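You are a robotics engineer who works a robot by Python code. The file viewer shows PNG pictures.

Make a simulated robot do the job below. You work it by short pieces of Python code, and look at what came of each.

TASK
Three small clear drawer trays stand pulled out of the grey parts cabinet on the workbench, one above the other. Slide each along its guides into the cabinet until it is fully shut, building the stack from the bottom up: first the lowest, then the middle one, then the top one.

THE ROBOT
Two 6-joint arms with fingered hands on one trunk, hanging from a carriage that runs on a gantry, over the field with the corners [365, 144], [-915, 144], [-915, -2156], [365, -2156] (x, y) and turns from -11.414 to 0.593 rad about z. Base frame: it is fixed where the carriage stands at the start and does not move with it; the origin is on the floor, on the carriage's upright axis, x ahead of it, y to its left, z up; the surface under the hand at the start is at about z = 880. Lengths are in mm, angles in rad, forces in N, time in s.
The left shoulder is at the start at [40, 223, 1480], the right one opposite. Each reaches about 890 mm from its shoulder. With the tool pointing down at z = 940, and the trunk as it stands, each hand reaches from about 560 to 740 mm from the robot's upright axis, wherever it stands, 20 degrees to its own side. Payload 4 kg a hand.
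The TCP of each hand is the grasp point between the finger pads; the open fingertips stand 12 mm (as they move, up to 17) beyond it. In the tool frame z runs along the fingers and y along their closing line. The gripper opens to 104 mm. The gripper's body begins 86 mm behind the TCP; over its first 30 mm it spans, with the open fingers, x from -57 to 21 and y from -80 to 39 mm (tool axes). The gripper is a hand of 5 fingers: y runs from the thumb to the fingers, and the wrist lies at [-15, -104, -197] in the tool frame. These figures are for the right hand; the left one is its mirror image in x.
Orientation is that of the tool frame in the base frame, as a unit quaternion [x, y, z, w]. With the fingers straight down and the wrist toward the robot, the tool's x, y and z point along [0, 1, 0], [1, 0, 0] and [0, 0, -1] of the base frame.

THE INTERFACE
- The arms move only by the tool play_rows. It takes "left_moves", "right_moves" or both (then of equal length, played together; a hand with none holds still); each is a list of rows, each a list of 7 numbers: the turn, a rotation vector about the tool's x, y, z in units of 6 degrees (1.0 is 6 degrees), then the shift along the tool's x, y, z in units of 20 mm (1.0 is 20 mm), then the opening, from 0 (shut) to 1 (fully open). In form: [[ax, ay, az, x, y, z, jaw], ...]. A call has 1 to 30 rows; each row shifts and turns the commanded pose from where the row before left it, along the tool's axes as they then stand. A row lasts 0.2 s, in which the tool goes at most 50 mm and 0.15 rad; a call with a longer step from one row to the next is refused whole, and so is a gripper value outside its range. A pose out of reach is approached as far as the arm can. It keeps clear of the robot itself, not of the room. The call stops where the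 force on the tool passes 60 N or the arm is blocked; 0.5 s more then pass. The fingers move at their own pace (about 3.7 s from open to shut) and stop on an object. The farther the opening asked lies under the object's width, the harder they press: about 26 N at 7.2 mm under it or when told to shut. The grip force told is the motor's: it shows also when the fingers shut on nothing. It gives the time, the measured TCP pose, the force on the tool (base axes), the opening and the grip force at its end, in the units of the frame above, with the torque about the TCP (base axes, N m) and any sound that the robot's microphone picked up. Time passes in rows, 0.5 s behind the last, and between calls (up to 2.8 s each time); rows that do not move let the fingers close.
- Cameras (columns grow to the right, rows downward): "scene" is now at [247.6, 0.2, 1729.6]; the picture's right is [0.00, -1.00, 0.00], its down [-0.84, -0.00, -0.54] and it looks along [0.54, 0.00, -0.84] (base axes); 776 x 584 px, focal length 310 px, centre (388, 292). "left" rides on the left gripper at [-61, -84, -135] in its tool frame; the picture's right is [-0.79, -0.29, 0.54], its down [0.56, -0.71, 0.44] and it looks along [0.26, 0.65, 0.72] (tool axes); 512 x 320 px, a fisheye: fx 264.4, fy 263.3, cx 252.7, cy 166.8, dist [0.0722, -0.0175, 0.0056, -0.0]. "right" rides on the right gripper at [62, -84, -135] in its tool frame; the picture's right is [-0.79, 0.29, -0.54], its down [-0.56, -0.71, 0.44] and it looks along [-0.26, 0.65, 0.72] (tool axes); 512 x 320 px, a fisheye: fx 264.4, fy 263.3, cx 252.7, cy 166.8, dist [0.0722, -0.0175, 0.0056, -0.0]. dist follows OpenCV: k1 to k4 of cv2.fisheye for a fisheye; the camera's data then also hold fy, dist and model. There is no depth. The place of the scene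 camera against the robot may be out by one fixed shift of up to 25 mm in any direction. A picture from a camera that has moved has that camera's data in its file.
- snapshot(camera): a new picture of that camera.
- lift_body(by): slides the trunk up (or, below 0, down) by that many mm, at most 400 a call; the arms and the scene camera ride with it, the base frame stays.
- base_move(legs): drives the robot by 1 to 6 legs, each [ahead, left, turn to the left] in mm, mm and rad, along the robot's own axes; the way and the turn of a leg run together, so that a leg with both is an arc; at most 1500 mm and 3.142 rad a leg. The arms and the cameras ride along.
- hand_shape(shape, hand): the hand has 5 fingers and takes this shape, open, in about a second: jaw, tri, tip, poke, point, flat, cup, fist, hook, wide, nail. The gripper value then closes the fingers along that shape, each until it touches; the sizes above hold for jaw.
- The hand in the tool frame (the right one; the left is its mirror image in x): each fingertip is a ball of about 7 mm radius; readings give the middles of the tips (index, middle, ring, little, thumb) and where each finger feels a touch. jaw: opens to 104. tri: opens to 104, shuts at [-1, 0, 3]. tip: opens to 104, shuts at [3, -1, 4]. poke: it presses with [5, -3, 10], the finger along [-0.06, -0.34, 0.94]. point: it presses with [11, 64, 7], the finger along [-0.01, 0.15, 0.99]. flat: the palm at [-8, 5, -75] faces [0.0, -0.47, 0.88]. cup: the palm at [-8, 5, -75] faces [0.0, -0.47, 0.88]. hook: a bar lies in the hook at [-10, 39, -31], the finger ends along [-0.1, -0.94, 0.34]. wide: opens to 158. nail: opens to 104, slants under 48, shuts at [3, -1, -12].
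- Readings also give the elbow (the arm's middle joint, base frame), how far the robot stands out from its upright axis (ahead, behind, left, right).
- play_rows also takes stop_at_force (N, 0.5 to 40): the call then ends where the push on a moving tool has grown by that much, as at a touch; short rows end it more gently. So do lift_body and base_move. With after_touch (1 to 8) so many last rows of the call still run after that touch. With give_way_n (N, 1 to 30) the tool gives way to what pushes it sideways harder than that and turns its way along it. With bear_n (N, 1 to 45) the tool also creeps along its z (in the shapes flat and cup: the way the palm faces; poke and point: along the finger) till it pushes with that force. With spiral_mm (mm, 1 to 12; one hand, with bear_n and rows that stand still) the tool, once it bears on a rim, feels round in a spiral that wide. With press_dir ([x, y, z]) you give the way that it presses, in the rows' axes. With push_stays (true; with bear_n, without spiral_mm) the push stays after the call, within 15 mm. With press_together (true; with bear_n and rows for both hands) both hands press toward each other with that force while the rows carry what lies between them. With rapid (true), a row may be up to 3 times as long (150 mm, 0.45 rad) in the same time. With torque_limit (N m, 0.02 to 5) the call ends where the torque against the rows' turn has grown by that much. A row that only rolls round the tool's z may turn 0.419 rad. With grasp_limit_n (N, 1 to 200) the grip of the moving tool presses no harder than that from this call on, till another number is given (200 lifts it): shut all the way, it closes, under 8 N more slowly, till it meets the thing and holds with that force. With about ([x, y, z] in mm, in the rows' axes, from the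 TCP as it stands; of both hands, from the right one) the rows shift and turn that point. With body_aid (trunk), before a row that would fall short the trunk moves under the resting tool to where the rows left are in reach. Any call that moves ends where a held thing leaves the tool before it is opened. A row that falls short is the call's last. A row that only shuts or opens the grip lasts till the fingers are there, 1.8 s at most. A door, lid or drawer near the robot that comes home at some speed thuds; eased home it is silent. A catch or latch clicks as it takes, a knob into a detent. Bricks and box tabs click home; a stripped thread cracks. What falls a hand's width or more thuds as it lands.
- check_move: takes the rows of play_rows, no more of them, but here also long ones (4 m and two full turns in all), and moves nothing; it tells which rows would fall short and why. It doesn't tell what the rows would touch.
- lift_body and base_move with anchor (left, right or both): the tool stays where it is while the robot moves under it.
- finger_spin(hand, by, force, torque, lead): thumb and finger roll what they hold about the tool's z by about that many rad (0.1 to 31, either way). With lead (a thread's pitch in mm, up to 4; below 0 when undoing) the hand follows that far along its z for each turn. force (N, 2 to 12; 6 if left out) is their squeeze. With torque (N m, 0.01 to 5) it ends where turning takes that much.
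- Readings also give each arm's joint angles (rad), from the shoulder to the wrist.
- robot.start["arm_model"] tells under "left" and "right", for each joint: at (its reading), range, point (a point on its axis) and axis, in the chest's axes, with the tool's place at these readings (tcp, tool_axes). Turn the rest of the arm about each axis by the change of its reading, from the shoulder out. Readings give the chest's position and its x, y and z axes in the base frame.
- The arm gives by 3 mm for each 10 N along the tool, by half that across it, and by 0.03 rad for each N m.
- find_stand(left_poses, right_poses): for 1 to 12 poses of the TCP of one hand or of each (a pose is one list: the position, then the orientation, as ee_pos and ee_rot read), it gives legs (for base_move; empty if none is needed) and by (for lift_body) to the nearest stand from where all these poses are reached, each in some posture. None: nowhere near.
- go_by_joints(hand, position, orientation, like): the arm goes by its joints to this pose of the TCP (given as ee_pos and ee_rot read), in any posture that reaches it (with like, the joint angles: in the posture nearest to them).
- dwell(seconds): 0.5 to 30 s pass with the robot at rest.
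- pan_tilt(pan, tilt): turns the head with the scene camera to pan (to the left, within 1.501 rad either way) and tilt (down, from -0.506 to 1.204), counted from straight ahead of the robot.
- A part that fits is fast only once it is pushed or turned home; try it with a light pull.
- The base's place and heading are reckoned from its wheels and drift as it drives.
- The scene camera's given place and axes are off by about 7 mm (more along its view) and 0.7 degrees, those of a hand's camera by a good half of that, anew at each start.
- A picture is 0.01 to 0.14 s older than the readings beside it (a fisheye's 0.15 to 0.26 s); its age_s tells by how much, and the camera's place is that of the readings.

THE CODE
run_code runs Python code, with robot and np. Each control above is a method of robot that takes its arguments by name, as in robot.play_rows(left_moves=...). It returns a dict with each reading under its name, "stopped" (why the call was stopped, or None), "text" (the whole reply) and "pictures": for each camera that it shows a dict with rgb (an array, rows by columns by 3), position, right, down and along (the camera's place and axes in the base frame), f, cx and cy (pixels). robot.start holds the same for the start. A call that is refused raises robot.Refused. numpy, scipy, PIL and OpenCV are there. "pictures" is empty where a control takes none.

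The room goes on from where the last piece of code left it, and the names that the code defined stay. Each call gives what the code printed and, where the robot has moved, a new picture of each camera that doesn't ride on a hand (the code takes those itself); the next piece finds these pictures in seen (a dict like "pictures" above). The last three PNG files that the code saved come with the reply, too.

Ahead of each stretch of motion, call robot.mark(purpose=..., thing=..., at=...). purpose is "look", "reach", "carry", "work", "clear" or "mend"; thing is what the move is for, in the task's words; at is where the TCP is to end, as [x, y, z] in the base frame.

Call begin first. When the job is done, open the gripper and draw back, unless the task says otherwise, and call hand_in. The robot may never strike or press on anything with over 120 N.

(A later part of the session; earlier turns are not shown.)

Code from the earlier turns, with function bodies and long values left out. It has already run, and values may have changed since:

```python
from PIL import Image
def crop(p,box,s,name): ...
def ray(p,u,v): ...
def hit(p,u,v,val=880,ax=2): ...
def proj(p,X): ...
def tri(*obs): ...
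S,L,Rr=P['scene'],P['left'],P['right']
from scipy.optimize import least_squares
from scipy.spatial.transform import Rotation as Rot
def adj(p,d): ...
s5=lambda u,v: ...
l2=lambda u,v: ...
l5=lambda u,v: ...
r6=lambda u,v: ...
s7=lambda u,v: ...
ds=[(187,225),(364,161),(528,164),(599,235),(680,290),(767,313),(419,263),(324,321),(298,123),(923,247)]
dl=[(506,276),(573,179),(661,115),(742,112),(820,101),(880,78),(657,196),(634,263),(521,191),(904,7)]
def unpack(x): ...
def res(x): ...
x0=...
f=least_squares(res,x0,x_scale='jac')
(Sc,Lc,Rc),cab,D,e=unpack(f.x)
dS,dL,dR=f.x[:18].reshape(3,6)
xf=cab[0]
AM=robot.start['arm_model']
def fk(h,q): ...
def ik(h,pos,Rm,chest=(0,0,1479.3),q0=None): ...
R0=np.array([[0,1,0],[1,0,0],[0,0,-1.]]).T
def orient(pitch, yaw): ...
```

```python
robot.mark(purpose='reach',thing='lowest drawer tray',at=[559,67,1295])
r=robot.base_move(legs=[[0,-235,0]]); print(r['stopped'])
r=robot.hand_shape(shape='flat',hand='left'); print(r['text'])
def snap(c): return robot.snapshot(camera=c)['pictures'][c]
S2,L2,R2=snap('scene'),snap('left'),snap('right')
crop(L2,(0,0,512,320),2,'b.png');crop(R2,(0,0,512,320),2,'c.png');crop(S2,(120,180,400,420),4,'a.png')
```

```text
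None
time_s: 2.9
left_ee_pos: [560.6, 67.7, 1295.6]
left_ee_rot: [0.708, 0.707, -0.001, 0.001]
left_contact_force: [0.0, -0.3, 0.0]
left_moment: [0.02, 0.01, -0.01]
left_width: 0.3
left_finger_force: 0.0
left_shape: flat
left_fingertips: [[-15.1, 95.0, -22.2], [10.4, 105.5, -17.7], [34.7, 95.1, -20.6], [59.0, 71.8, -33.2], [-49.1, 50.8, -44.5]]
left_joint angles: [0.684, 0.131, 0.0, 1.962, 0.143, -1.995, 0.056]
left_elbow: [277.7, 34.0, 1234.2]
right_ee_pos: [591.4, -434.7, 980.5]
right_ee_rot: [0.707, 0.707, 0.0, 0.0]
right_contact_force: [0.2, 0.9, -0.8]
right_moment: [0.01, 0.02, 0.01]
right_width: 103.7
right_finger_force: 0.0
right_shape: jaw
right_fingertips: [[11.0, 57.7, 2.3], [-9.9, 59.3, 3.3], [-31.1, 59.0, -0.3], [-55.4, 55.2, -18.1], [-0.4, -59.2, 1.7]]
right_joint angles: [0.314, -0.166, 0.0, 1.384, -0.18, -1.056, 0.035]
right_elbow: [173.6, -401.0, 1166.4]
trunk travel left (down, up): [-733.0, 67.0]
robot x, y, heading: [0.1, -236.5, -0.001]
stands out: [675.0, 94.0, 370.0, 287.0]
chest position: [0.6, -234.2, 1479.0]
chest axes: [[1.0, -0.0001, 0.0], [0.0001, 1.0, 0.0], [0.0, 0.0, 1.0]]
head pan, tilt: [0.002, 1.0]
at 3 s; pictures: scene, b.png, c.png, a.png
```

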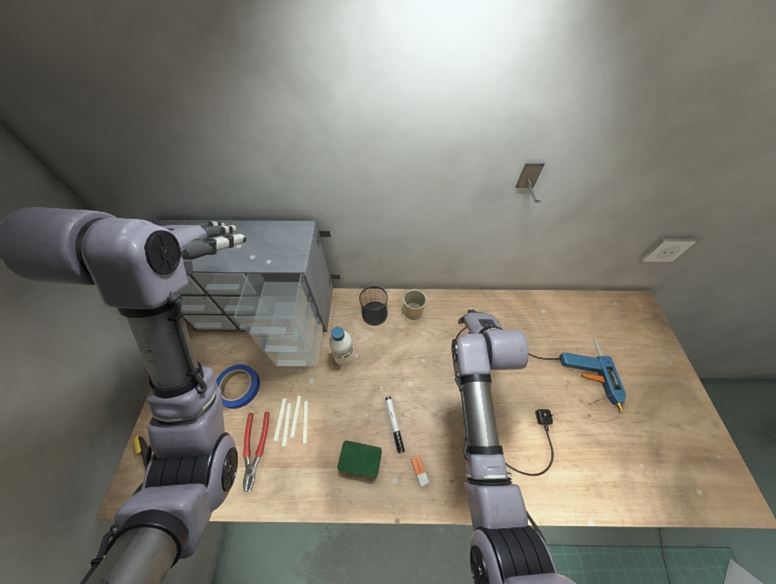

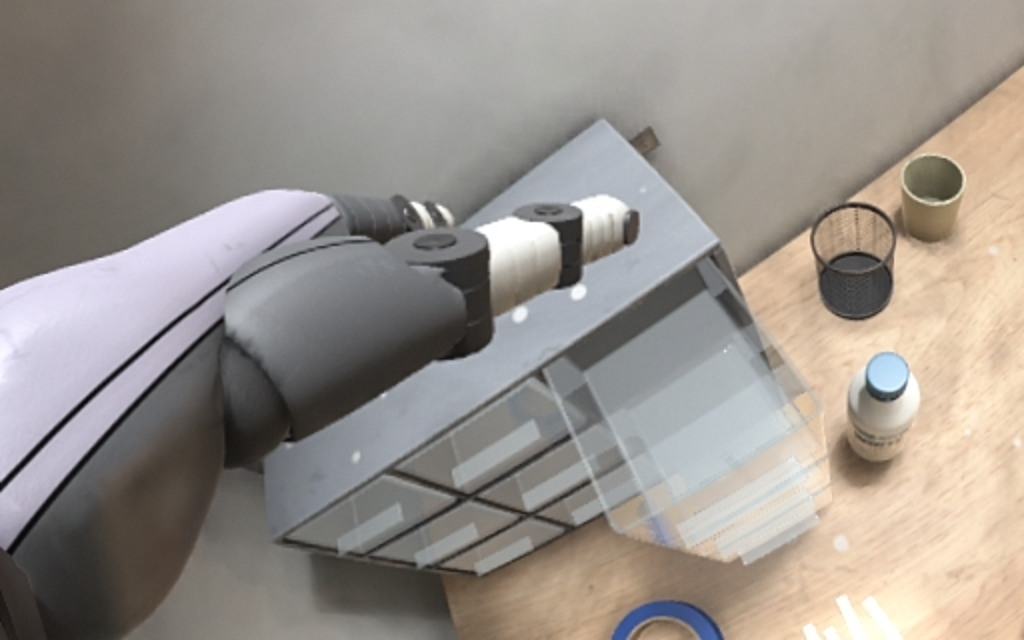

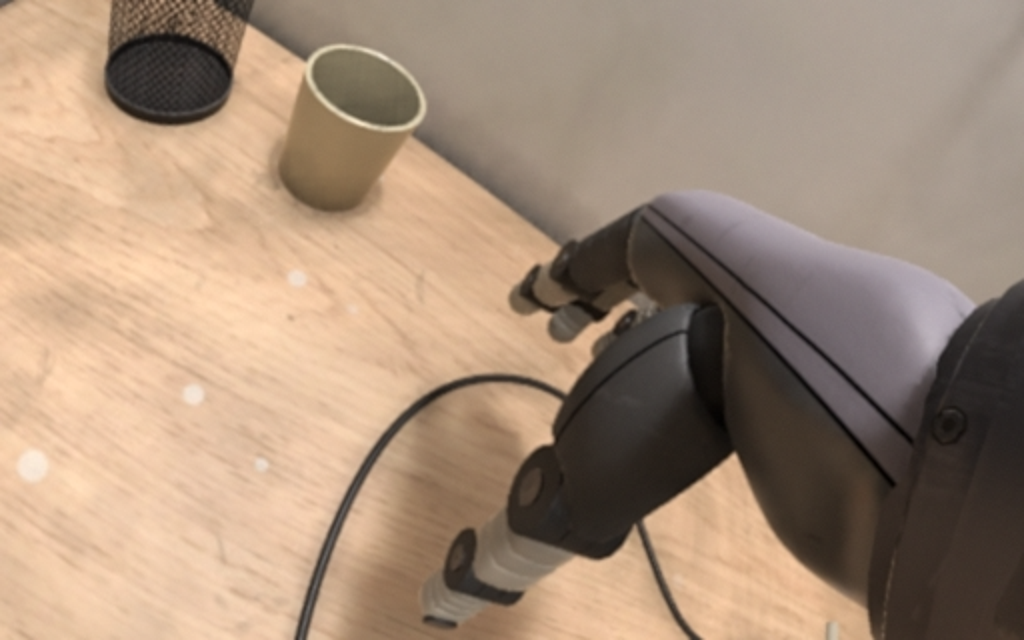

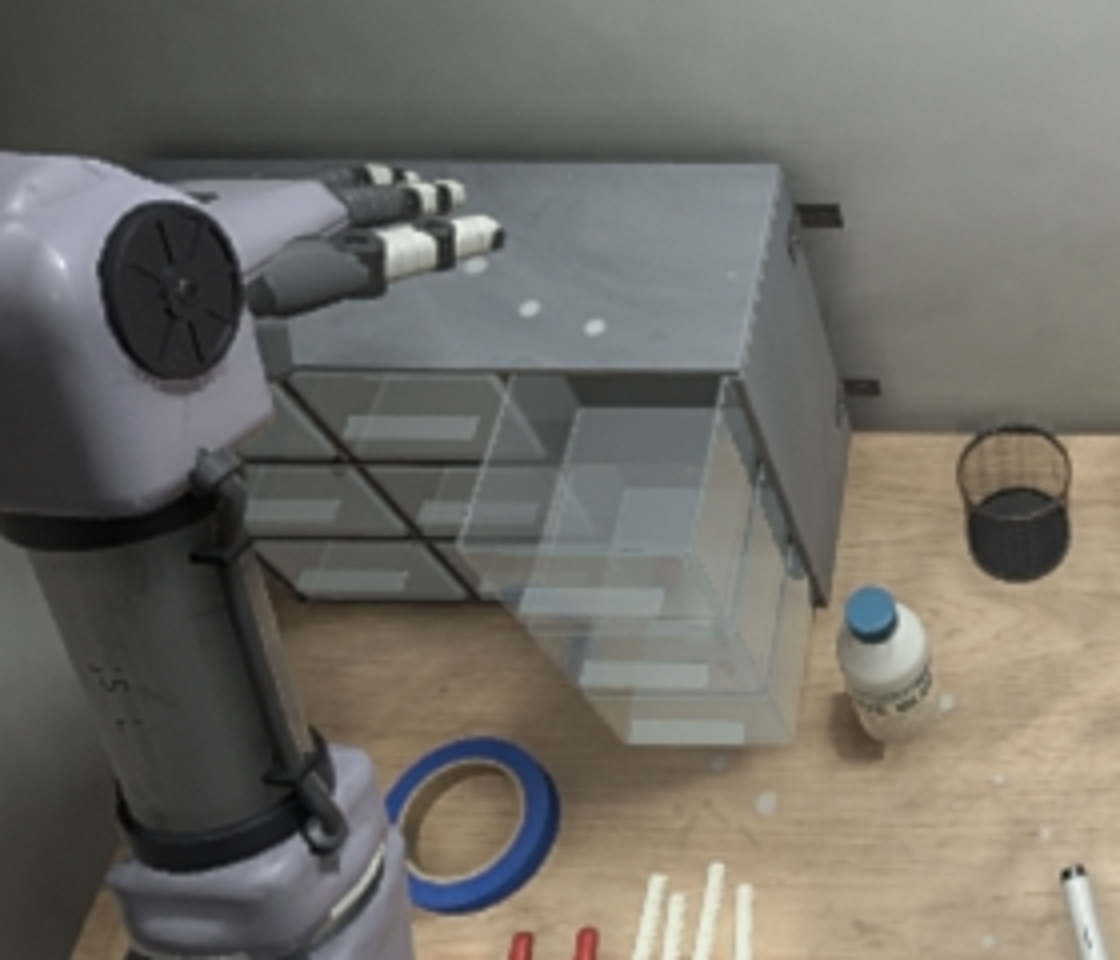

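```python
from PIL import ImageDraw
def corr(p,name,r=None):
    if name=='scene': return adj(p,dS)
    Rm=Rot.from_quat(r['left_ee_rot']).as_matrix()@R0.T
    return adj(p,np.r_[Rm@dL[:3],Rm@dL[3:]])
ZB=[889,988,1087]; XS=666.5
def segs(xs):
    o=[]
    for zb,x in zip(ZB,xs):
        zt=zb+84; a,b=82.8,-39.1
        o+=[((x,a,zb),(x,b,zb)),((x,a,zt),(x,b,zt)),((x,a,zb),(x,a,zt)),((x,b,zb),(x,b,zt))]
        o+=[((x,y,z),(XS,y,z)) for y in(a,b) for z in(zb,zt)]
        zl=zb+43
        o+=[((x-14,60,zl),(x-14,-16,zl)),((x,60,zl),(x-14,60,zl)),((x,-16,zl),(x-14,-16,zl))]
    xf,xb,yl,yr,zt=cab
    o+=[((xf,yl,zt),(xf,yr,zt)),((xf,yr,zt),(xf,yr,880)),((xf,yl,880),(xf,yr,880)),((xf,yr,zt),(xb,yr,zt))]
    return o
def tips(r):
    Rm=Rot.from_quat(r['left_ee_rot']).as_matrix(); return np.array(r['left_ee_pos'])+np.array(r['left_fingertips'])@Rm.T
def overlay(p,box,s,name,xs,pts=()):
    im=Image.fromarray(np.array(p['rgb']).astype(np.uint8)).crop(box); im=im.resize((im.width*s,im.height*s),Image.BICUBIC); d=ImageDraw.Draw(im)
    T=lambda X:tuple((proj(p,X)+.5-np.array(box[:2]))*s)
    for a,b in segs(xs):
        a,b=np.array(a),np.array(b); d.line([T(a+(b-a)*t) for t in np.linspace(0,1,12)],fill=(255,0,0),width=1)
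    for X in pts:
        u,v=T(X); d.ellipse((u-3,v-3,u+3,v+3),fill=(0,255,0))
    im.save(name)
overlay(corr(S2,'scene'),(190,200,370,380),6,'a.png',[555.5]*3,tips(r))
overlay(corr(L2,'left',r),(180,50,480,300),4,'b.png',[555.5]*3,tips(r))
TIP=np.array([10.4,105.5,-17.7])
def rows_from(p0,Rs0,poses):
    rows=[];p,Rm=np.array(p0,float),Rs0
    for p1,R1 in poses:
        rv=Rot.from_matrix(Rm.T@R1).as_rotvec(); sh=Rm.T@(p1-p)
        rows.append([*(np.degrees(rv)/6),*(sh/20),1.0]); p,Rm=p1,R1
    return [[float(v) for v in w] for w in rows]
def pose(tip,pitch,yaw=0):
    Rm=orient(pitch,yaw); return np.array(tip,float)-Rm@TIP,Rm
from scipy.interpolate import PchipInterpolator
def path(keys,n):
    K=np.array(keys,float); s=np.r_[0,np.cumsum(np.linalg.norm(np.diff(K[:,:3],axis=0),axis=1))]
    t=np.linspace(0,1,n+1)[1:]; t=0.55*t+0.45*(3*t**2-2*t**3)
    return PchipInterpolator(s,K)(t*s[-1])
p0=np.array(r['left_ee_pos']);Rs=Rot.from_quat(r['left_ee_rot']).as_matrix(); t0=p0+Rs@TIP; print(t0)
W=path([[*t0,28.1],[560,48,1270,24],[505,32,1190,18],[500,22,1050,13],[508,22,940,8]],18)
q=None
for w in W:
    q,err,pts=ik('left',*pose(w[:3],w[3]),r['chest position'],q); print(w,q,round(err,1),pts[3].round())
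rows=rows_from(p0,Rs,[pose(w[:3],w[3]) for w in W])
print(robot.check_move(left_moves=rows)['text'])
```

```text
[ 666.11   78.   1313.27]
[ 649.01   73.2  1310.59   27.73] [ 0.63  0.12  0.    2.04  0.13 -2.01  0.06] 3.4 [ 268.   29. 1222.]
[ 629.25   67.65 1305.55   27.19] [ 0.57  0.11  0.    2.13  0.12 -2.01  0.07] 7.0 [ 250.   26. 1207.]
[ 607.9    61.63 1297.71   26.44] [ 0.5   0.09  0.    2.22  0.1  -2.01  0.06] 8.2 [ 231.   20. 1192.]
[ 586.12   55.46 1286.97   25.48] [ 0.43  0.06  0.    2.3   0.07 -2.01  0.05] 6.3 [ 210.   10. 1179.]
[ 565.12   49.47 1273.72   24.32] [ 0.36  0.02  0.    2.37  0.02 -2.01  0.02] 1.1 [ 189.   -5. 1167.]
[ 544.32   43.77 1256.56   22.83] [ 0.25 -0.02  0.    2.43 -0.02 -1.94 -0.02] 0.0 [ 156.  -19. 1153.]
[ 523.     38.31 1231.99   20.8 ] [ 0.1  -0.07  0.    2.48 -0.06 -1.81 -0.06] 0.0 [ 105.  -36. 1140.]
[ 507.82   33.69 1203.44   18.77] [-0.05 -0.11  0.    2.49 -0.07 -1.63 -0.09] 0.0 [  53.  -49. 1136.]
[ 503.87   30.27 1174.51   17.27] [-0.16 -0.13  0.    2.45 -0.07 -1.45 -0.1 ] 0.0 [  16.  -56. 1137.]
[ 502.15   27.12 1143.68   16.11] [-0.24 -0.14  0.    2.38 -0.07 -1.28 -0.1 ] 0.0 [ -12.  -59. 1141.]
[ 500.94   24.46 1111.83   15.09] [-0.3  -0.14  0.    2.31 -0.06 -1.13 -0.1 ] 0.0 [ -33.  -59. 1145.]
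[ 500.23   22.66 1080.43   14.1 ] [-0.35 -0.13  0.    2.22 -0.05 -0.98 -0.09] 0.0 [ -47.  -56. 1148.]
[ 500.     22.   1050.83   13.03] [-0.37 -0.12  0.    2.12 -0.05 -0.84 -0.08] 0.0 [ -55.  -52. 1150.]
[ 500.59   22.   1023.49   11.9 ] [-0.38 -0.1   0.    2.02 -0.04 -0.71 -0.07] 0.0 [ -59.  -47. 1150.]
[502.09  22.   998.3   10.78] [-0.38 -0.09  0.    1.92 -0.04 -0.59 -0.06] 0.0 [ -58.  -43. 1149.]
[504.06  22.   975.7    9.73] [-0.37 -0.08  0.    1.82 -0.04 -0.49 -0.04] 0.0 [ -54.  -40. 1148.]
[506.12  22.   956.12   8.79] [-0.35 -0.08  0.    1.73 -0.05 -0.4  -0.03] 0.0 [ -48.  -37. 1146.]
[508.  22. 940.   8.] [-0.33 -0.07  0.    1.65 -0.05 -0.32 -0.02] 0.0 [ -42.  -35. 1144.]
left hand would fall short: row 2 (row 2: joint 5 at its end (1 is at the shoulder); short by 22.0 mm and 0.0 rad; another posture of the arm reaches the last pose; with body_aid the robot looks for a place from which the rows are in reach)
left fingertips at the last pose, as now bent (base frame): [[496.0, -2.0, 941.0], [507.0, 23.0, 940.0], [497.0, 48.0, 939.0], [472.0, 72.0, 943.0], [448.0, -36.0, 946.0]]
at 3 s; pictures: scene, a.png, b.png
```

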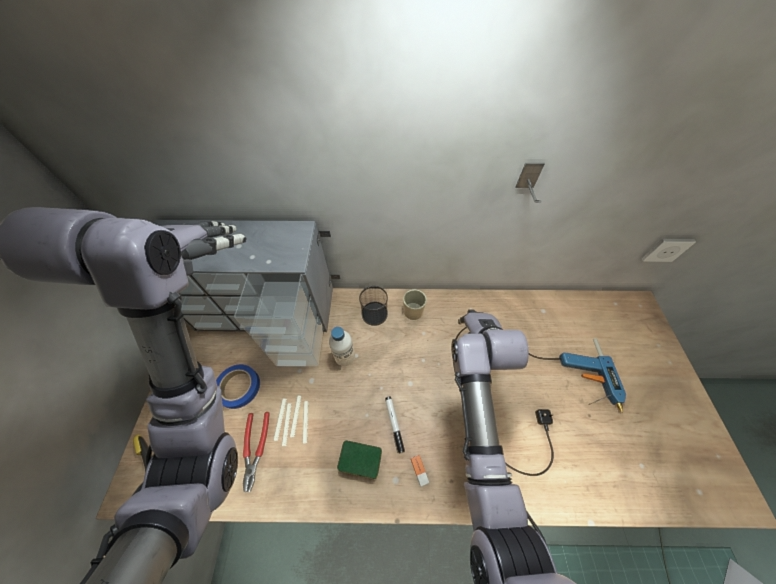

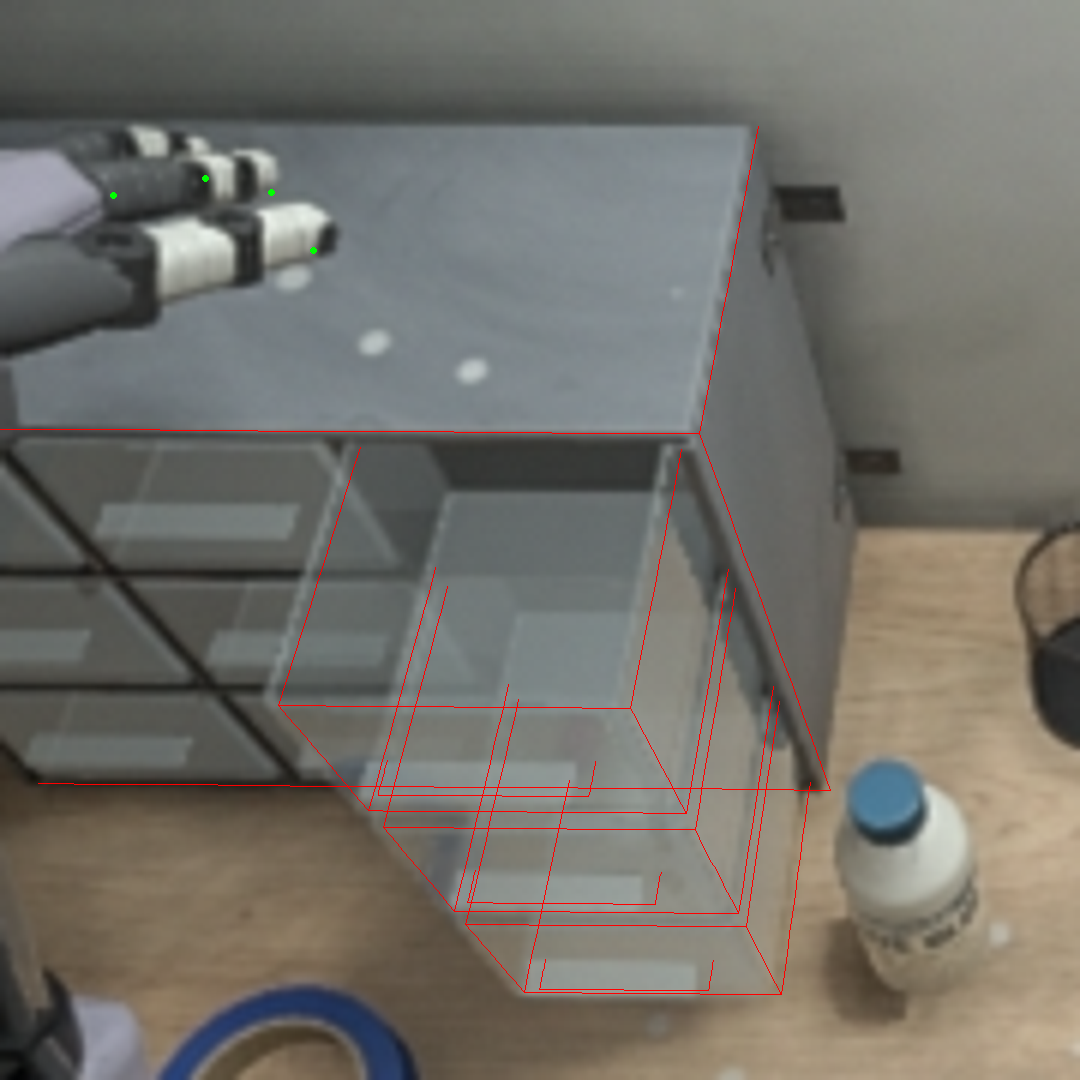

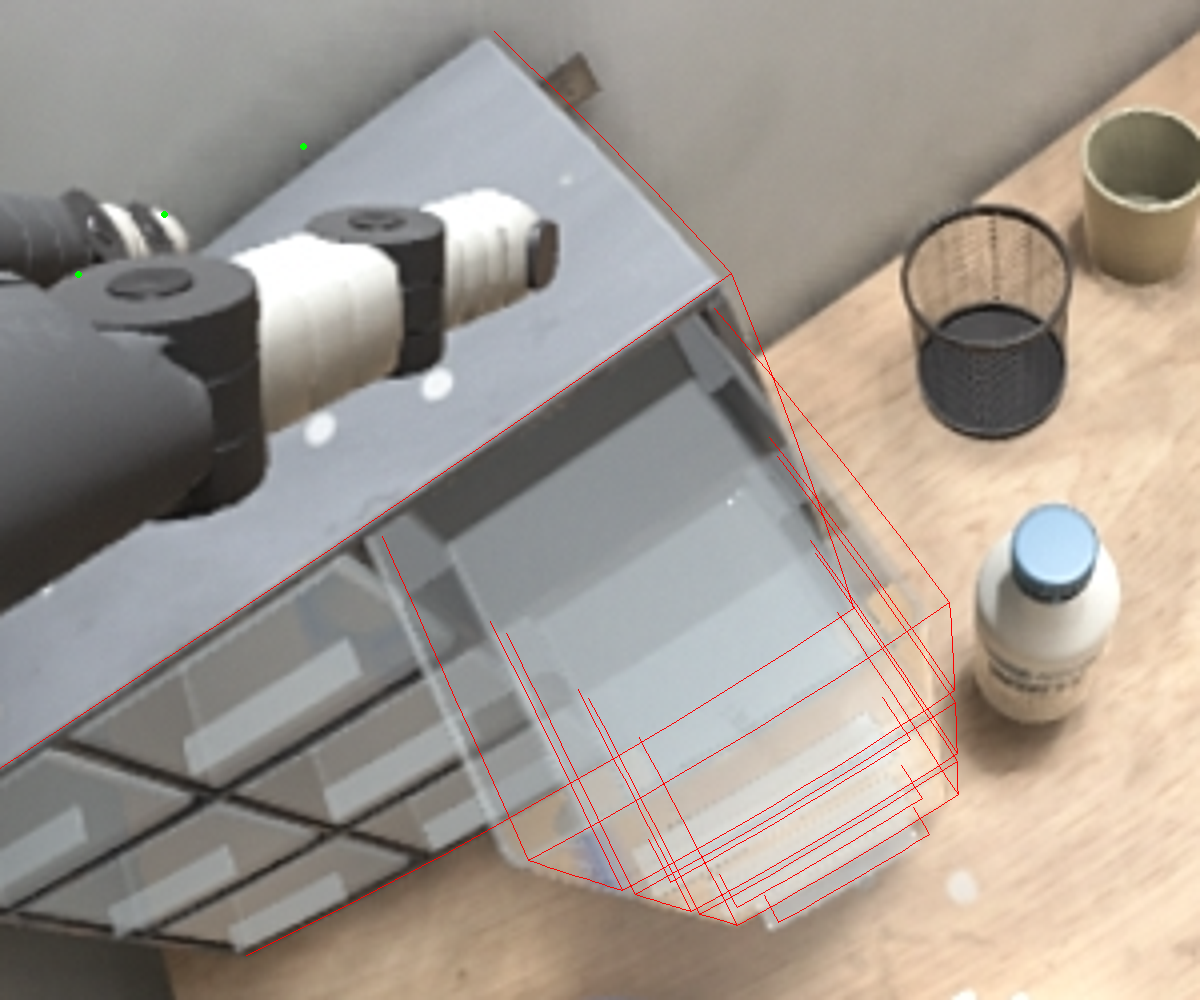

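```python
r=robot.snapshot(camera='left'); L2=r['pictures']['left']; print(r['text'])
overlay(corr(L2,'left',r),(100,30,480,300),3,'b.png',[555.5]*3,tips(r))
YC=26
p0=np.array(r['left_ee_pos']);Rs=Rot.from_quat(r['left_ee_rot']).as_matrix(); t0=p0+Rs@TIP; print(t0)
W=path([[*t0,28.1],[575,52,1262,19],[512,34,1190,13],[505,YC,1050,10],[510,YC,935,8]],18)
q=None
for w in W:
    q,err,pts=ik('left',*pose(w[:3],w[3]),r['chest position'],q); print(w,q,round(err,1),pts[3].round())
rows=rows_from(p0,Rs,[pose(w[:3],w[3]) for w in W])
print(robot.check_move(left_moves=rows)['text'])
ext=[pose([525,YC,910],8)]+[pose([x,YC,909],8) for x in (550,580,610,640,665)]
print(robot.check_move(left_moves=rows_from(p0,Rs,[pose(w[:3],w[3]) for w in W]+ext))['text'])
```

```text
taken
Traceback (most recent call last):
  File "code8", line 2, in <module>
    overlay(corr(L2,'left',r),(100,30,480,300),3,'b.png',[555.5]*3,tips(r))
            ~~~~^^^^^^^^^^^^^
  File "code7", line 4, in corr
    Rm=Rot.from_quat(r['left_ee_rot']).as_matrix()@R0.T
                     ~^^^^^^^^^^^^^^^
KeyError: 'left_ee_rot'
at 3 s; pictures: none, as the robot has not moved
```

```python
r={'left_ee_pos':p0,'left_ee_rot':Rot.from_matrix(Rs).as_quat(),'chest position':[0.6,-234.2,1479.0],'left_fingertips':[[-15.1, 95.0, -22.2], [10.4, 105.5, -17.7], [34.7, 95.1, -20.6], [59.0, 71.8, -33.2], [-49.1, 50.8, -44.5]]}
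overlay(corr(L2,'left',r),(100,30,480,300),3,'b.png',[555.5]*3,tips(r))
YC=26
W=path([[*t0,28.1],[575,52,1262,19],[512,34,1190,13],[505,YC,1050,10],[510,YC,935,8]],18)
q=None
for w in W:
    q,err,pts=ik('left',*pose(w[:3],w[3]),r['chest position'],q); print(w,q,round(err,1),pts[3].round())
rows=rows_from(p0,Rs,[pose(w[:3],w[3]) for w in W])
print(robot.check_move(left_moves=rows)['text'])
ext=[pose([525,YC,910],8)]+[pose([x,YC,909],8) for x in (550,580,610,640,665)]
print(robot.check_move(left_moves=rows_from(p0,Rs,[pose(w[:3],w[3]) for w in W]+ext))['text'])
```

```text
[ 651.21   73.75 1307.51   26.59] [ 0.62  0.12  0.    2.04  0.13 -1.99  0.06] 0.0 [ 265.   29. 1219.]
[ 633.75   68.77 1299.52   24.83] [ 0.55  0.11  0.    2.13  0.12 -1.97  0.06] 0.0 [ 245.   26. 1203.]
[ 614.48   63.27 1289.11   22.9 ] [ 0.46  0.09  0.    2.21  0.09 -1.93  0.06] 0.0 [ 220.   20. 1185.]
[ 594.22   57.49 1276.22   20.88] [ 0.36  0.07  0.    2.29  0.06 -1.88  0.05] 0.0 [ 189.   12. 1168.]
[ 573.72   51.64 1260.99   18.88] [ 0.25  0.03  0.    2.36  0.03 -1.8   0.02] 0.0 [ 154.    0. 1153.]
[ 550.49   45.4  1242.43   16.8 ] [ 0.11 -0.01  0.    2.42 -0.01 -1.7  -0.01] 0.0 [ 110.  -15. 1140.]
[ 527.33   39.27 1220.13   14.78] [-0.03 -0.06  0.    2.47 -0.04 -1.55 -0.05] 0.0 [  59.  -32. 1135.]
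[ 512.96   34.61 1195.08   13.22] [-0.16 -0.1   0.    2.46 -0.05 -1.39 -0.08] 0.0 [  17.  -45. 1136.]
[ 509.75   31.79 1167.5    12.26] [-0.24 -0.11  0.    2.41 -0.05 -1.25 -0.09] 0.0 [ -10.  -49. 1139.]
[ 507.54   29.34 1136.82   11.53] [-0.3  -0.11  0.    2.33 -0.04 -1.1  -0.09] 0.0 [ -31.  -50. 1143.]
[ 506.03   27.44 1104.87   10.95] [-0.34 -0.11  0.    2.25 -0.04 -0.96 -0.08] 0.0 [ -46.  -49. 1147.]
[ 505.2    26.29 1073.51   10.42] [-0.37 -0.1   0.    2.16 -0.03 -0.83 -0.08] 0.0 [ -55.  -46. 1149.]
[ 505.01   26.   1044.36    9.89] [-0.38 -0.09  0.    2.06 -0.03 -0.72 -0.07] 0.0 [ -58.  -43. 1150.]
[ 505.41   26.   1017.4     9.39] [-0.38 -0.08  0.    1.96 -0.03 -0.61 -0.05] 0.0 [ -58.  -39. 1149.]
[506.27  26.   992.55   8.95] [-0.37 -0.07  0.    1.87 -0.03 -0.52 -0.04] 0.0 [ -55.  -36. 1148.]
[507.43  26.   970.24   8.57] [-0.36 -0.07  0.    1.78 -0.04 -0.44 -0.03] 0.0 [ -50.  -34. 1147.]
[508.73  26.   950.92   8.25] [-0.34 -0.06  0.    1.69 -0.04 -0.36 -0.02] 0.0 [ -44.  -32. 1145.]
[510.  26. 935.   8.] [-0.32 -0.06  0.    1.62 -0.05 -0.3  -0.01] 0.0 [ -38.  -31. 1143.]
every row is in reach
left fingertips at the last pose, as now bent (base frame): [[498.0, 3.0, 936.0], [509.0, 28.0, 935.0], [499.0, 53.0, 935.0], [474.0, 77.0, 938.0], [450.0, -31.0, 941.0]]
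every row is in reach
left fingertips at the last pose, as now bent (base frame): [[653.0, 3.0, 911.0], [664.0, 28.0, 909.0], [654.0, 53.0, 909.0], [629.0, 77.0, 913.0], [605.0, -31.0, 915.0]]
at 3 s; pictures: scene, b.png
```

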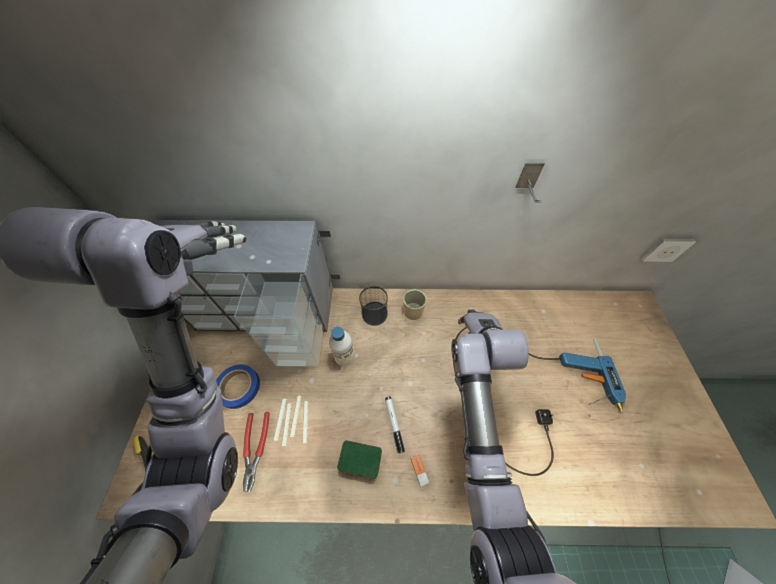

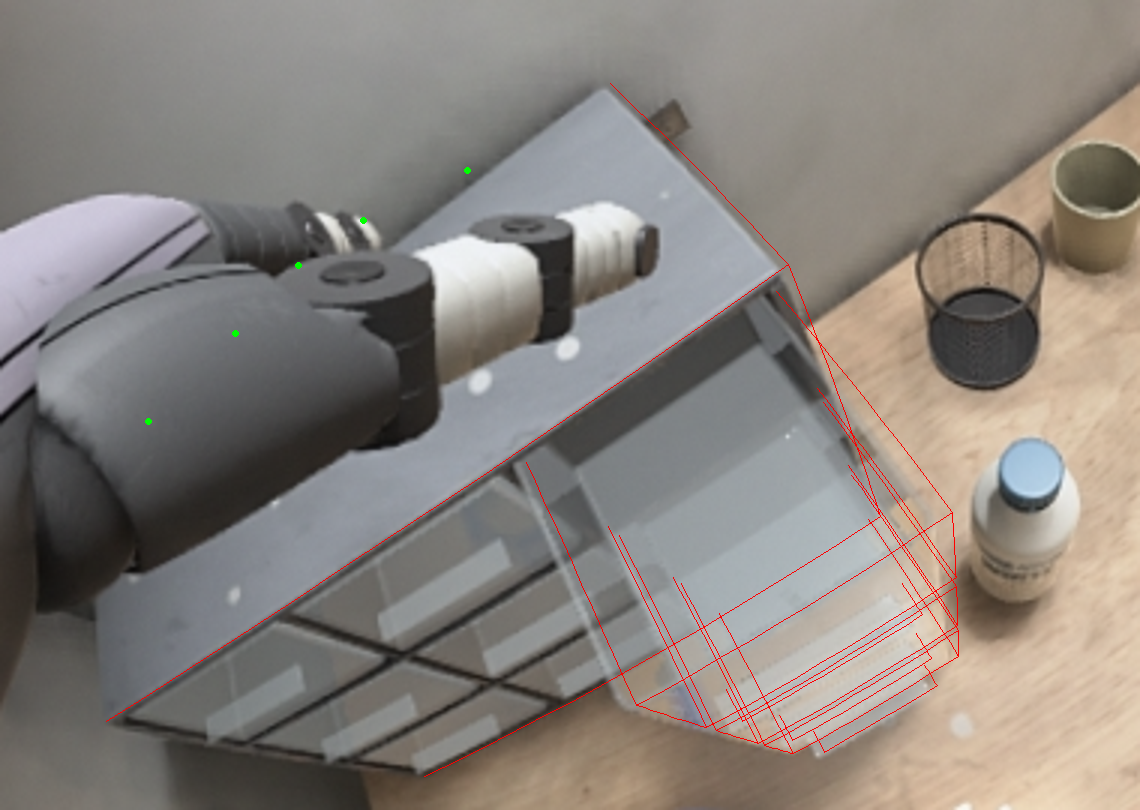

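```python
def show(r):
    print('stopped:',r['stopped'],'t',r['time_s']); 
    print('\n'.join(l for l in r['text'].split('\n') if not l.startswith(('right_','stands','chest axes','head','trunk','robot x','time'))))
    print('tips',tips(r).round(1).tolist())
def cur(r): return np.array(r['left_ee_pos']),Rot.from_quat(r['left_ee_rot']).as_matrix()
robot.mark(purpose='reach',thing='lowest drawer tray',at=pose(W[-1,:3],8)[0].tolist())
r=robot.play_rows(left_moves=rows); show(r)
cmd=pose(W[-1,:3],8)
S3,L3=snap('scene'),snap('left')
overlay(corr(S3,'scene'),(170,250,390,500),4,'a.png',[555.5]*3,tips(r))
overlay(corr(L3,'left',r),(0,0,512,320),2,'b.png',[555.5]*3,tips(r))
crop(L3,(100,0,400,200),4,'c.png')
```

```text
stopped: None t 7.0
left_ee_pos: [416.4, 17.4, 882.3]
left_ee_rot: [0.696, 0.696, 0.125, 0.125]
left_contact_force: [0.6, 0.1, 0.0]
left_moment: [-0.02, -0.01, -0.03]
left_width: 0.3
left_finger_force: 0.0
left_shape: flat
left_fingertips: [[-14.8, 92.3, -21.9], [10.6, 105.9, -18.8], [35.3, 96.7, -24.3], [59.1, 74.1, -34.4], [-41.4, 56.0, -46.6]]
left_joint angles: [-0.319, -0.052, 0.0, 1.614, -0.054, -0.295, 0.002]
left_elbow: [-37.5, -29.7, 1144.6]
left joints allow a turn about the tool's z of: [2.967, 0.0]
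chest position: [0.6, -234.2, 1479.1]
tips [[495.3, 2.6, 934.9], [509.1, 28.0, 936.8], [498.6, 52.7, 938.7], [473.9, 76.5, 940.3], [452.7, -24.0, 945.5]]
at 7 s; pictures: scene, a.png, b.png, c.png
```

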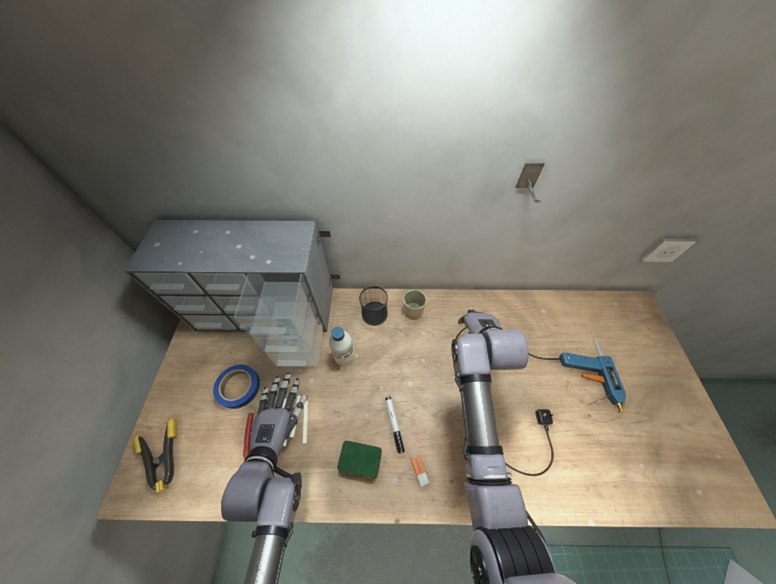

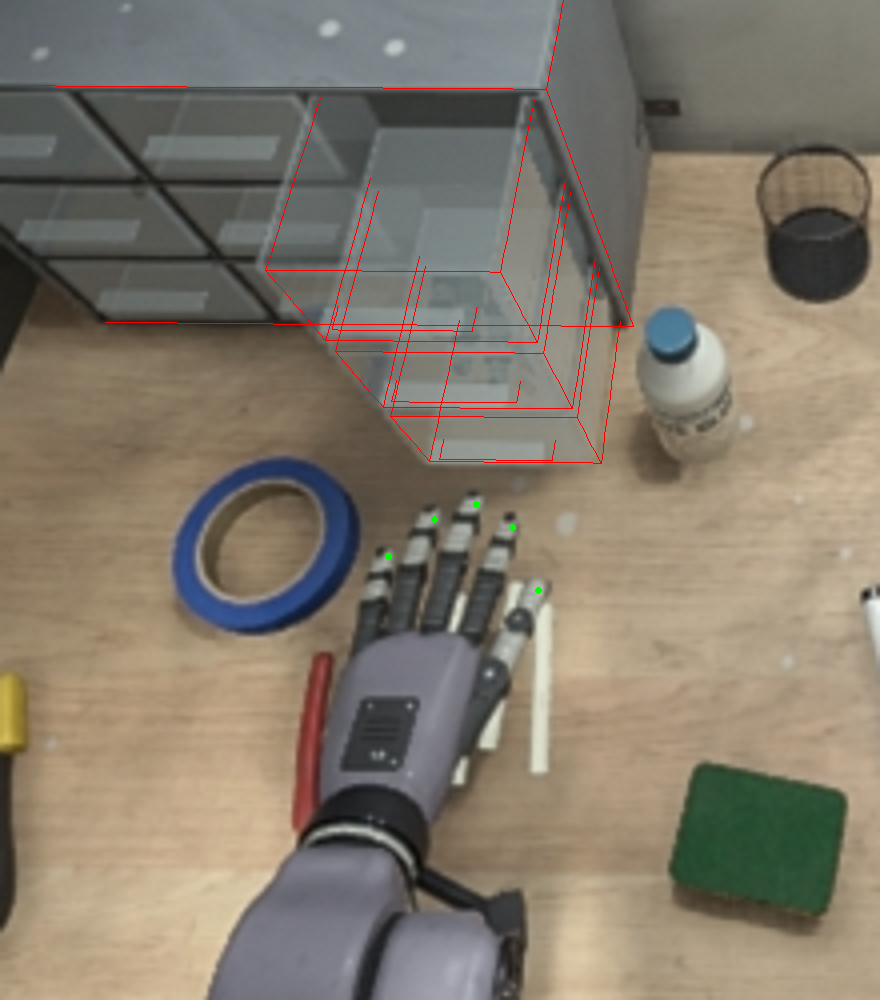

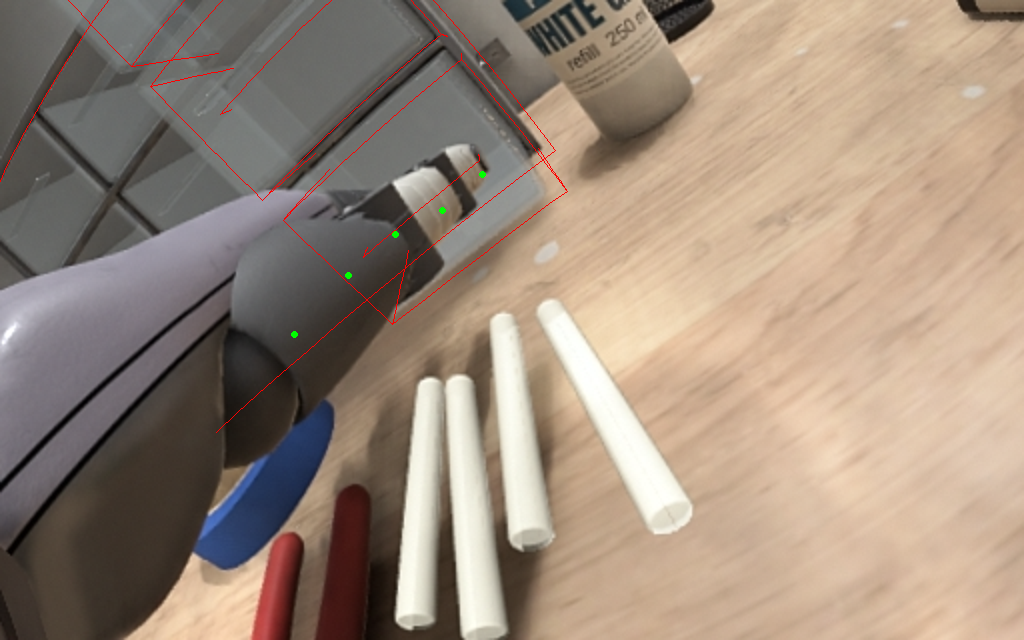

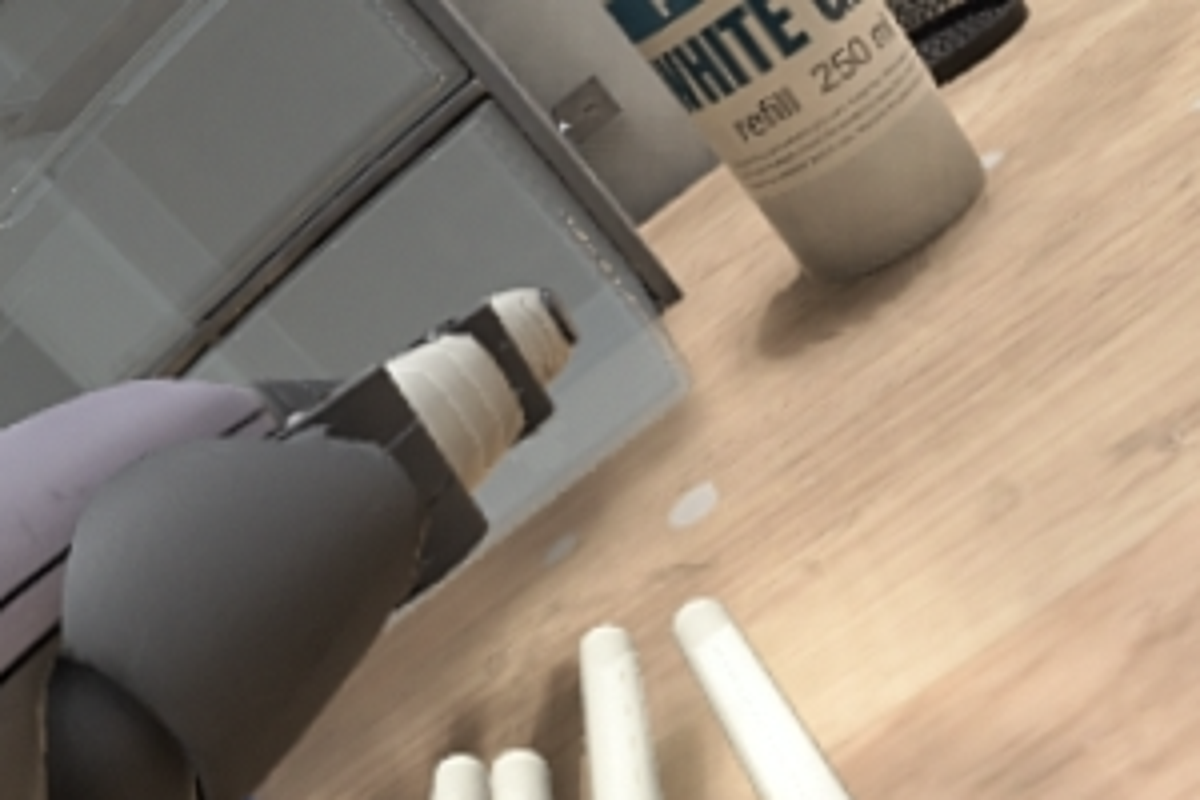

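```python
S3c=corr(S3,'scene'); L3c=corr(L3,'left',r); print(L3c['position'])
s4=lambda u,v:(170+u/4-.5,250+v/4-.5)
for n,uv in dict(tip=(474,503),pip=(455,555),prox=(436,628),knuckle=(418,640),plate_f=(390,700),plate_b=(372,768),cuff=(368,795)).items(): print(n,hit(S3c,*s4(*uv),30,1),hit(S3c,*s4(*uv),33,1))
for uv in [(300,192),(270,191),(200,218),(100,260)]: print('top silhouette',[hit(L3c,*l2(*uv),y,1) for y in (0,15,30)])
for uv in [(400,305),(443,262),(330,385),(260,462)]: print('thumb bottom',[hit(L3c,*l2(*uv),y,1) for y in (-25,-15,-5)])
c4=lambda u,v:(100+u/4-.5,v/4-.5)
print('cab corner',hit(L3c,*c4(682,298),666.5,0),'shelf',hit(L3c,*c4(478,88),666.5,0),'low tray bottom',hit(L3c,*c4(600,460),555.5,0),'mid lip',hit(L3c,*c4(100,95),541.5,0))
```

```text
[294.99 -44.36 979.98]
tip [510.65  30.   936.09] [513.6   33.   927.05]
pip [471.73  30.   953.44] [474.24  33.   944.6 ]
prox [425.59  30.   962.15] [427.58  33.   953.4 ]
knuckle [412.82  30.   988.56] [414.67  33.   980.11]
plate_f [ 376.05   30.   1012.98] [ 377.48   33.   1004.81]
plate_b [ 341.61   30.   1018.49] [ 342.65   33.   1010.37]
cuff [ 329.1    30.   1016.13] [ 330.     33.   1007.99]
top silhouette [array([400.83,   0.  , 978.85]), array([436.62,  15.  , 978.46]), array([472.41,  30.  , 978.08])]
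top silhouette [array([390.8 ,   0.  , 983.13]), array([423.2 ,  15.  , 984.19]), array([455.6 ,  30.  , 985.25])]
top silhouette [array([366.68,   0.  , 987.26]), array([390.92,  15.  , 989.72]), array([415.16,  30.  , 992.18])]
top silhouette [array([345.01,   0.  , 991.1 ]), array([361.93,  15.  , 994.86]), array([378.84,  30.  , 998.63])]
thumb bottom [array([338.79, -25.  , 965.78]), array([361.42, -15.  , 958.44]), array([384.04,  -5.  , 951.1 ])]
thumb bottom [array([358.24, -25.  , 960.42]), array([390.92, -15.  , 950.32]), array([423.6 ,  -5.  , 940.22])]
thumb bottom [array([321.93, -25.  , 970.05]), array([335.85, -15.  , 964.92]), array([349.77,  -5.  , 959.79])]
thumb bottom [array([313.05, -25.  , 972.52]), array([322.38, -15.  , 968.66]), array([331.71,  -5.  , 964.8 ])]
cab corner [666.5  -40.36 887.21] shelf [666.5  -31.66 987.39] low tray bottom [555.5    0.77 894.04] mid lip [ 541.5    27.34 1041.94]
at 7 s; pictures: none, as the robot has not moved
```

```python
wp=[[516,YC,924],[524,YC,915],[534,YC,911]]+[[x,YC,911] for x in list(np.arange(544,645,10))+[650,654,657,660,663,666,669]]
robot.mark(purpose='work',thing='lowest drawer tray',at=pose([660,YC,911],8)[0].tolist())
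r=robot.play_rows(left_moves=rows_from(*cmd,[pose(w,8) for w in wp]),stop_at_force=10); show(r)
def look(r,xs):
    s,l=snap('scene'),snap('left')
    crop(s,(190,250,370,410),6,'a.png'); crop(l,(0,0,512,320),2,'b.png')
    return s,l
S4,L4=look(r,None)
```

```text
stopped: stopped in row 20 (left hand): the force on the tool changed by as much as was asked; the commanded pose now lies on the row's line, as far along as the tool got t 14.5
left_ee_pos: [563.0, 17.8, 859.6]
left_ee_rot: [0.695, 0.696, 0.129, 0.127]
left_contact_force: [0.4, -0.2, -0.8]
left_moment: [0.03, -0.03, 0.01]
left_width: 0.3
left_finger_force: 0.0
left_shape: flat
left_fingertips: [[-14.8, 92.3, -21.9], [10.4, 103.0, -14.7], [35.3, 96.7, -24.3], [58.6, 75.1, -36.6], [-41.4, 56.0, -46.6]]
left_touch: [-, [9.2, 111.1, -15.9], -, -, -]
left_joint angles: [0.136, -0.035, 0.0, 1.056, -0.138, -0.183, 0.11]
left_elbow: [117.7, -23.4, 1143.4]
left joints allow a turn about the tool's z of: [0.0, 0.0]
chest position: [0.7, -234.2, 1479.0]
heard: click
stopped in row 20 (left hand): the force on the tool changed by as much as was asked; the commanded pose now lies on the row's line, as far along as the tool got
tips [[641.5, 3.0, 912.9], [654.0, 28.2, 910.0], [644.6, 53.1, 916.8], [620.0, 76.4, 920.7], [598.8, -23.7, 923.0]]
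at 14 s; pictures: scene, a.png, b.png
```

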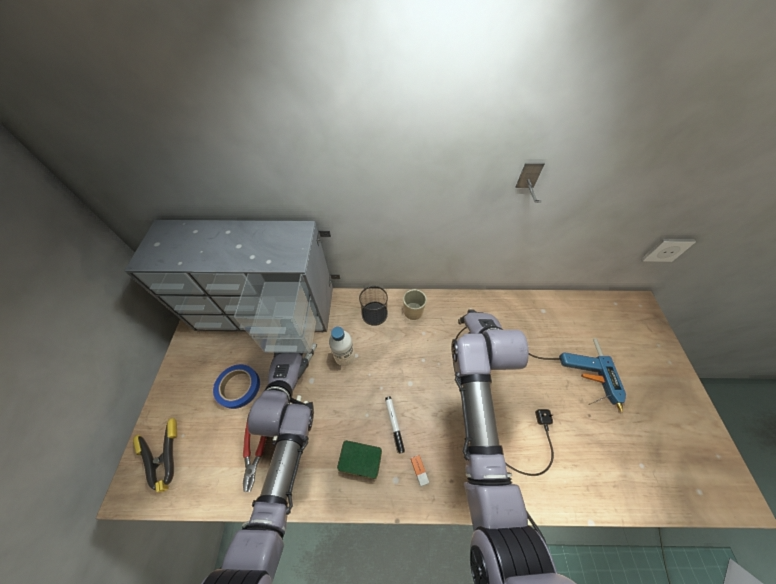

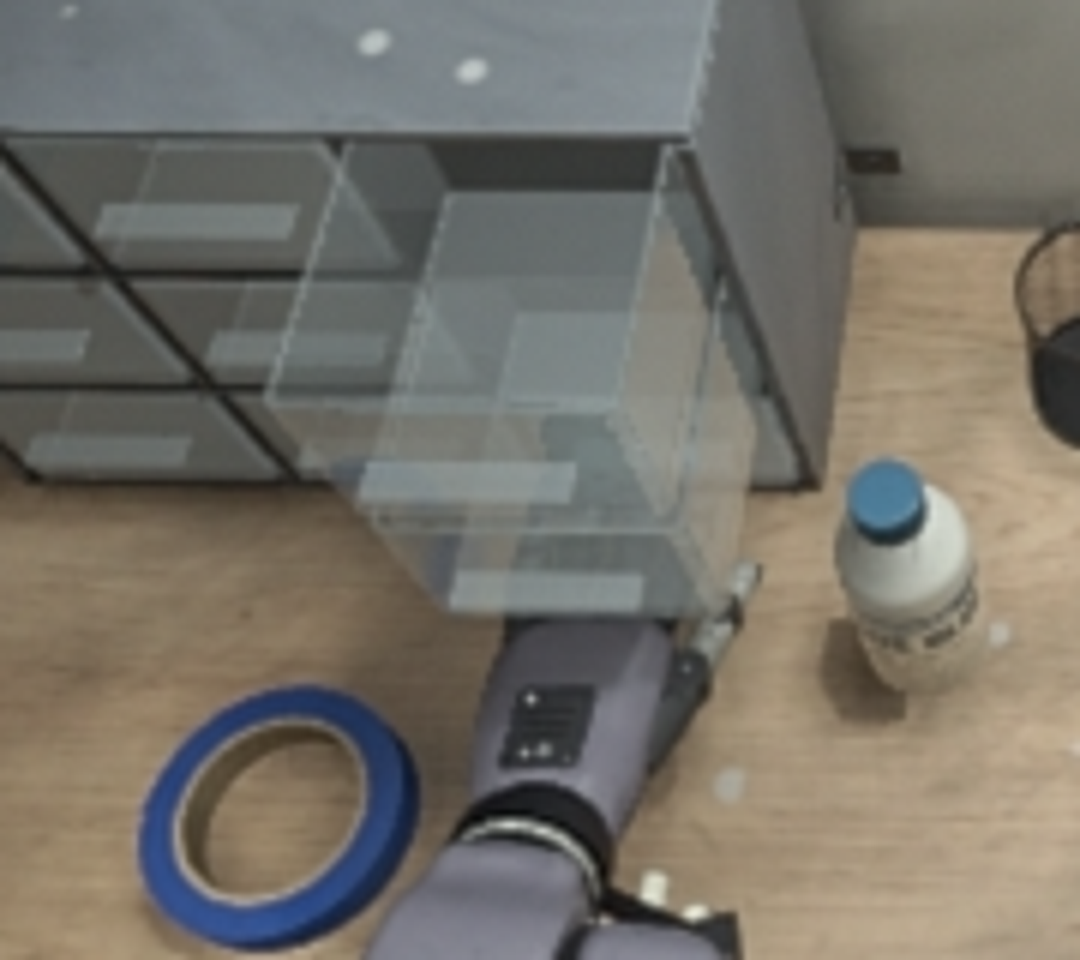

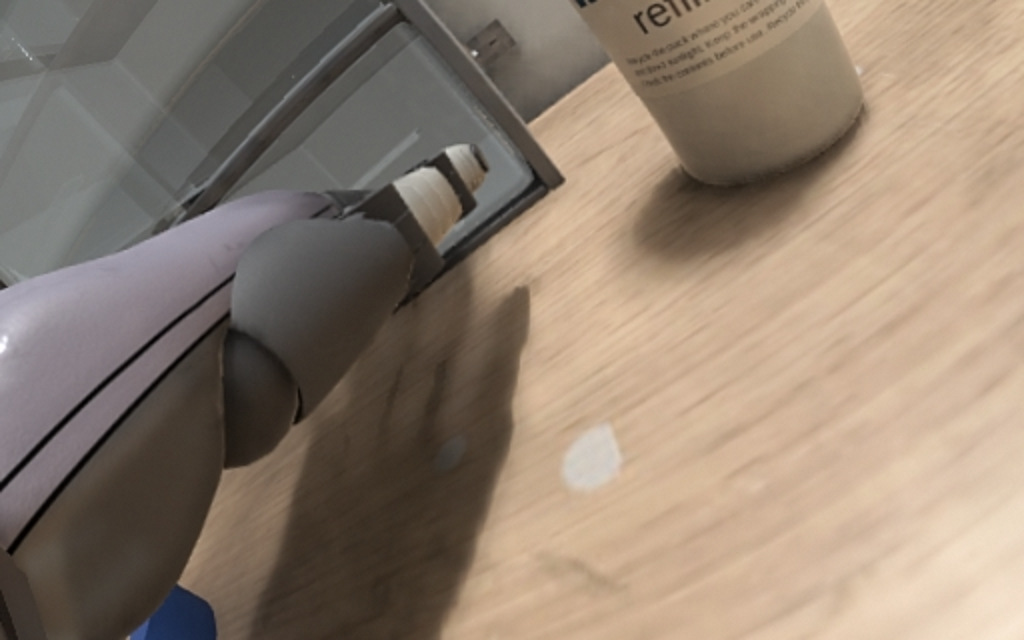

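```python
p,Rm=cur(r); print(p+Rm@np.array([9.2,111.1,-15.9]))
def avg(c,n=8):
    ps=[snap(c) for _ in range(n)]; q=dict(ps[0]); q['rgb']=np.mean([np.array(x['rgb'],float) for x in ps],0); return q
def enh(p,box,s,name):
    a=np.array(p['rgb'],float)[box[1]:box[3],box[0]:box[2]]; lo,hi=np.percentile(a,[.5,99]); a=np.clip((a-lo)/(hi-lo),0,1)*255
    Image.fromarray(a.astype(np.uint8)).resize((a.shape[1]*s,a.shape[0]*s),Image.BICUBIC).save(name)
S4,L4=avg('scene'),avg('left')
enh(S4,(185,295,345,345),9,'a.png'); enh(L4,(130,0,300,160),6,'b.png')
L4c=corr(L4,'left',r);S4c=corr(S4,'scene')
print('corner',tri((L4c,*l2(565,181)),(S4c,190+822/6-.5,250+490/6-.5)))
```

```text
[661.14  27.05 914.04]
corner (array([665.2, -43.3, 883.3]), [1.0, 1.0])
at 14 s; pictures: a.png, b.png
```

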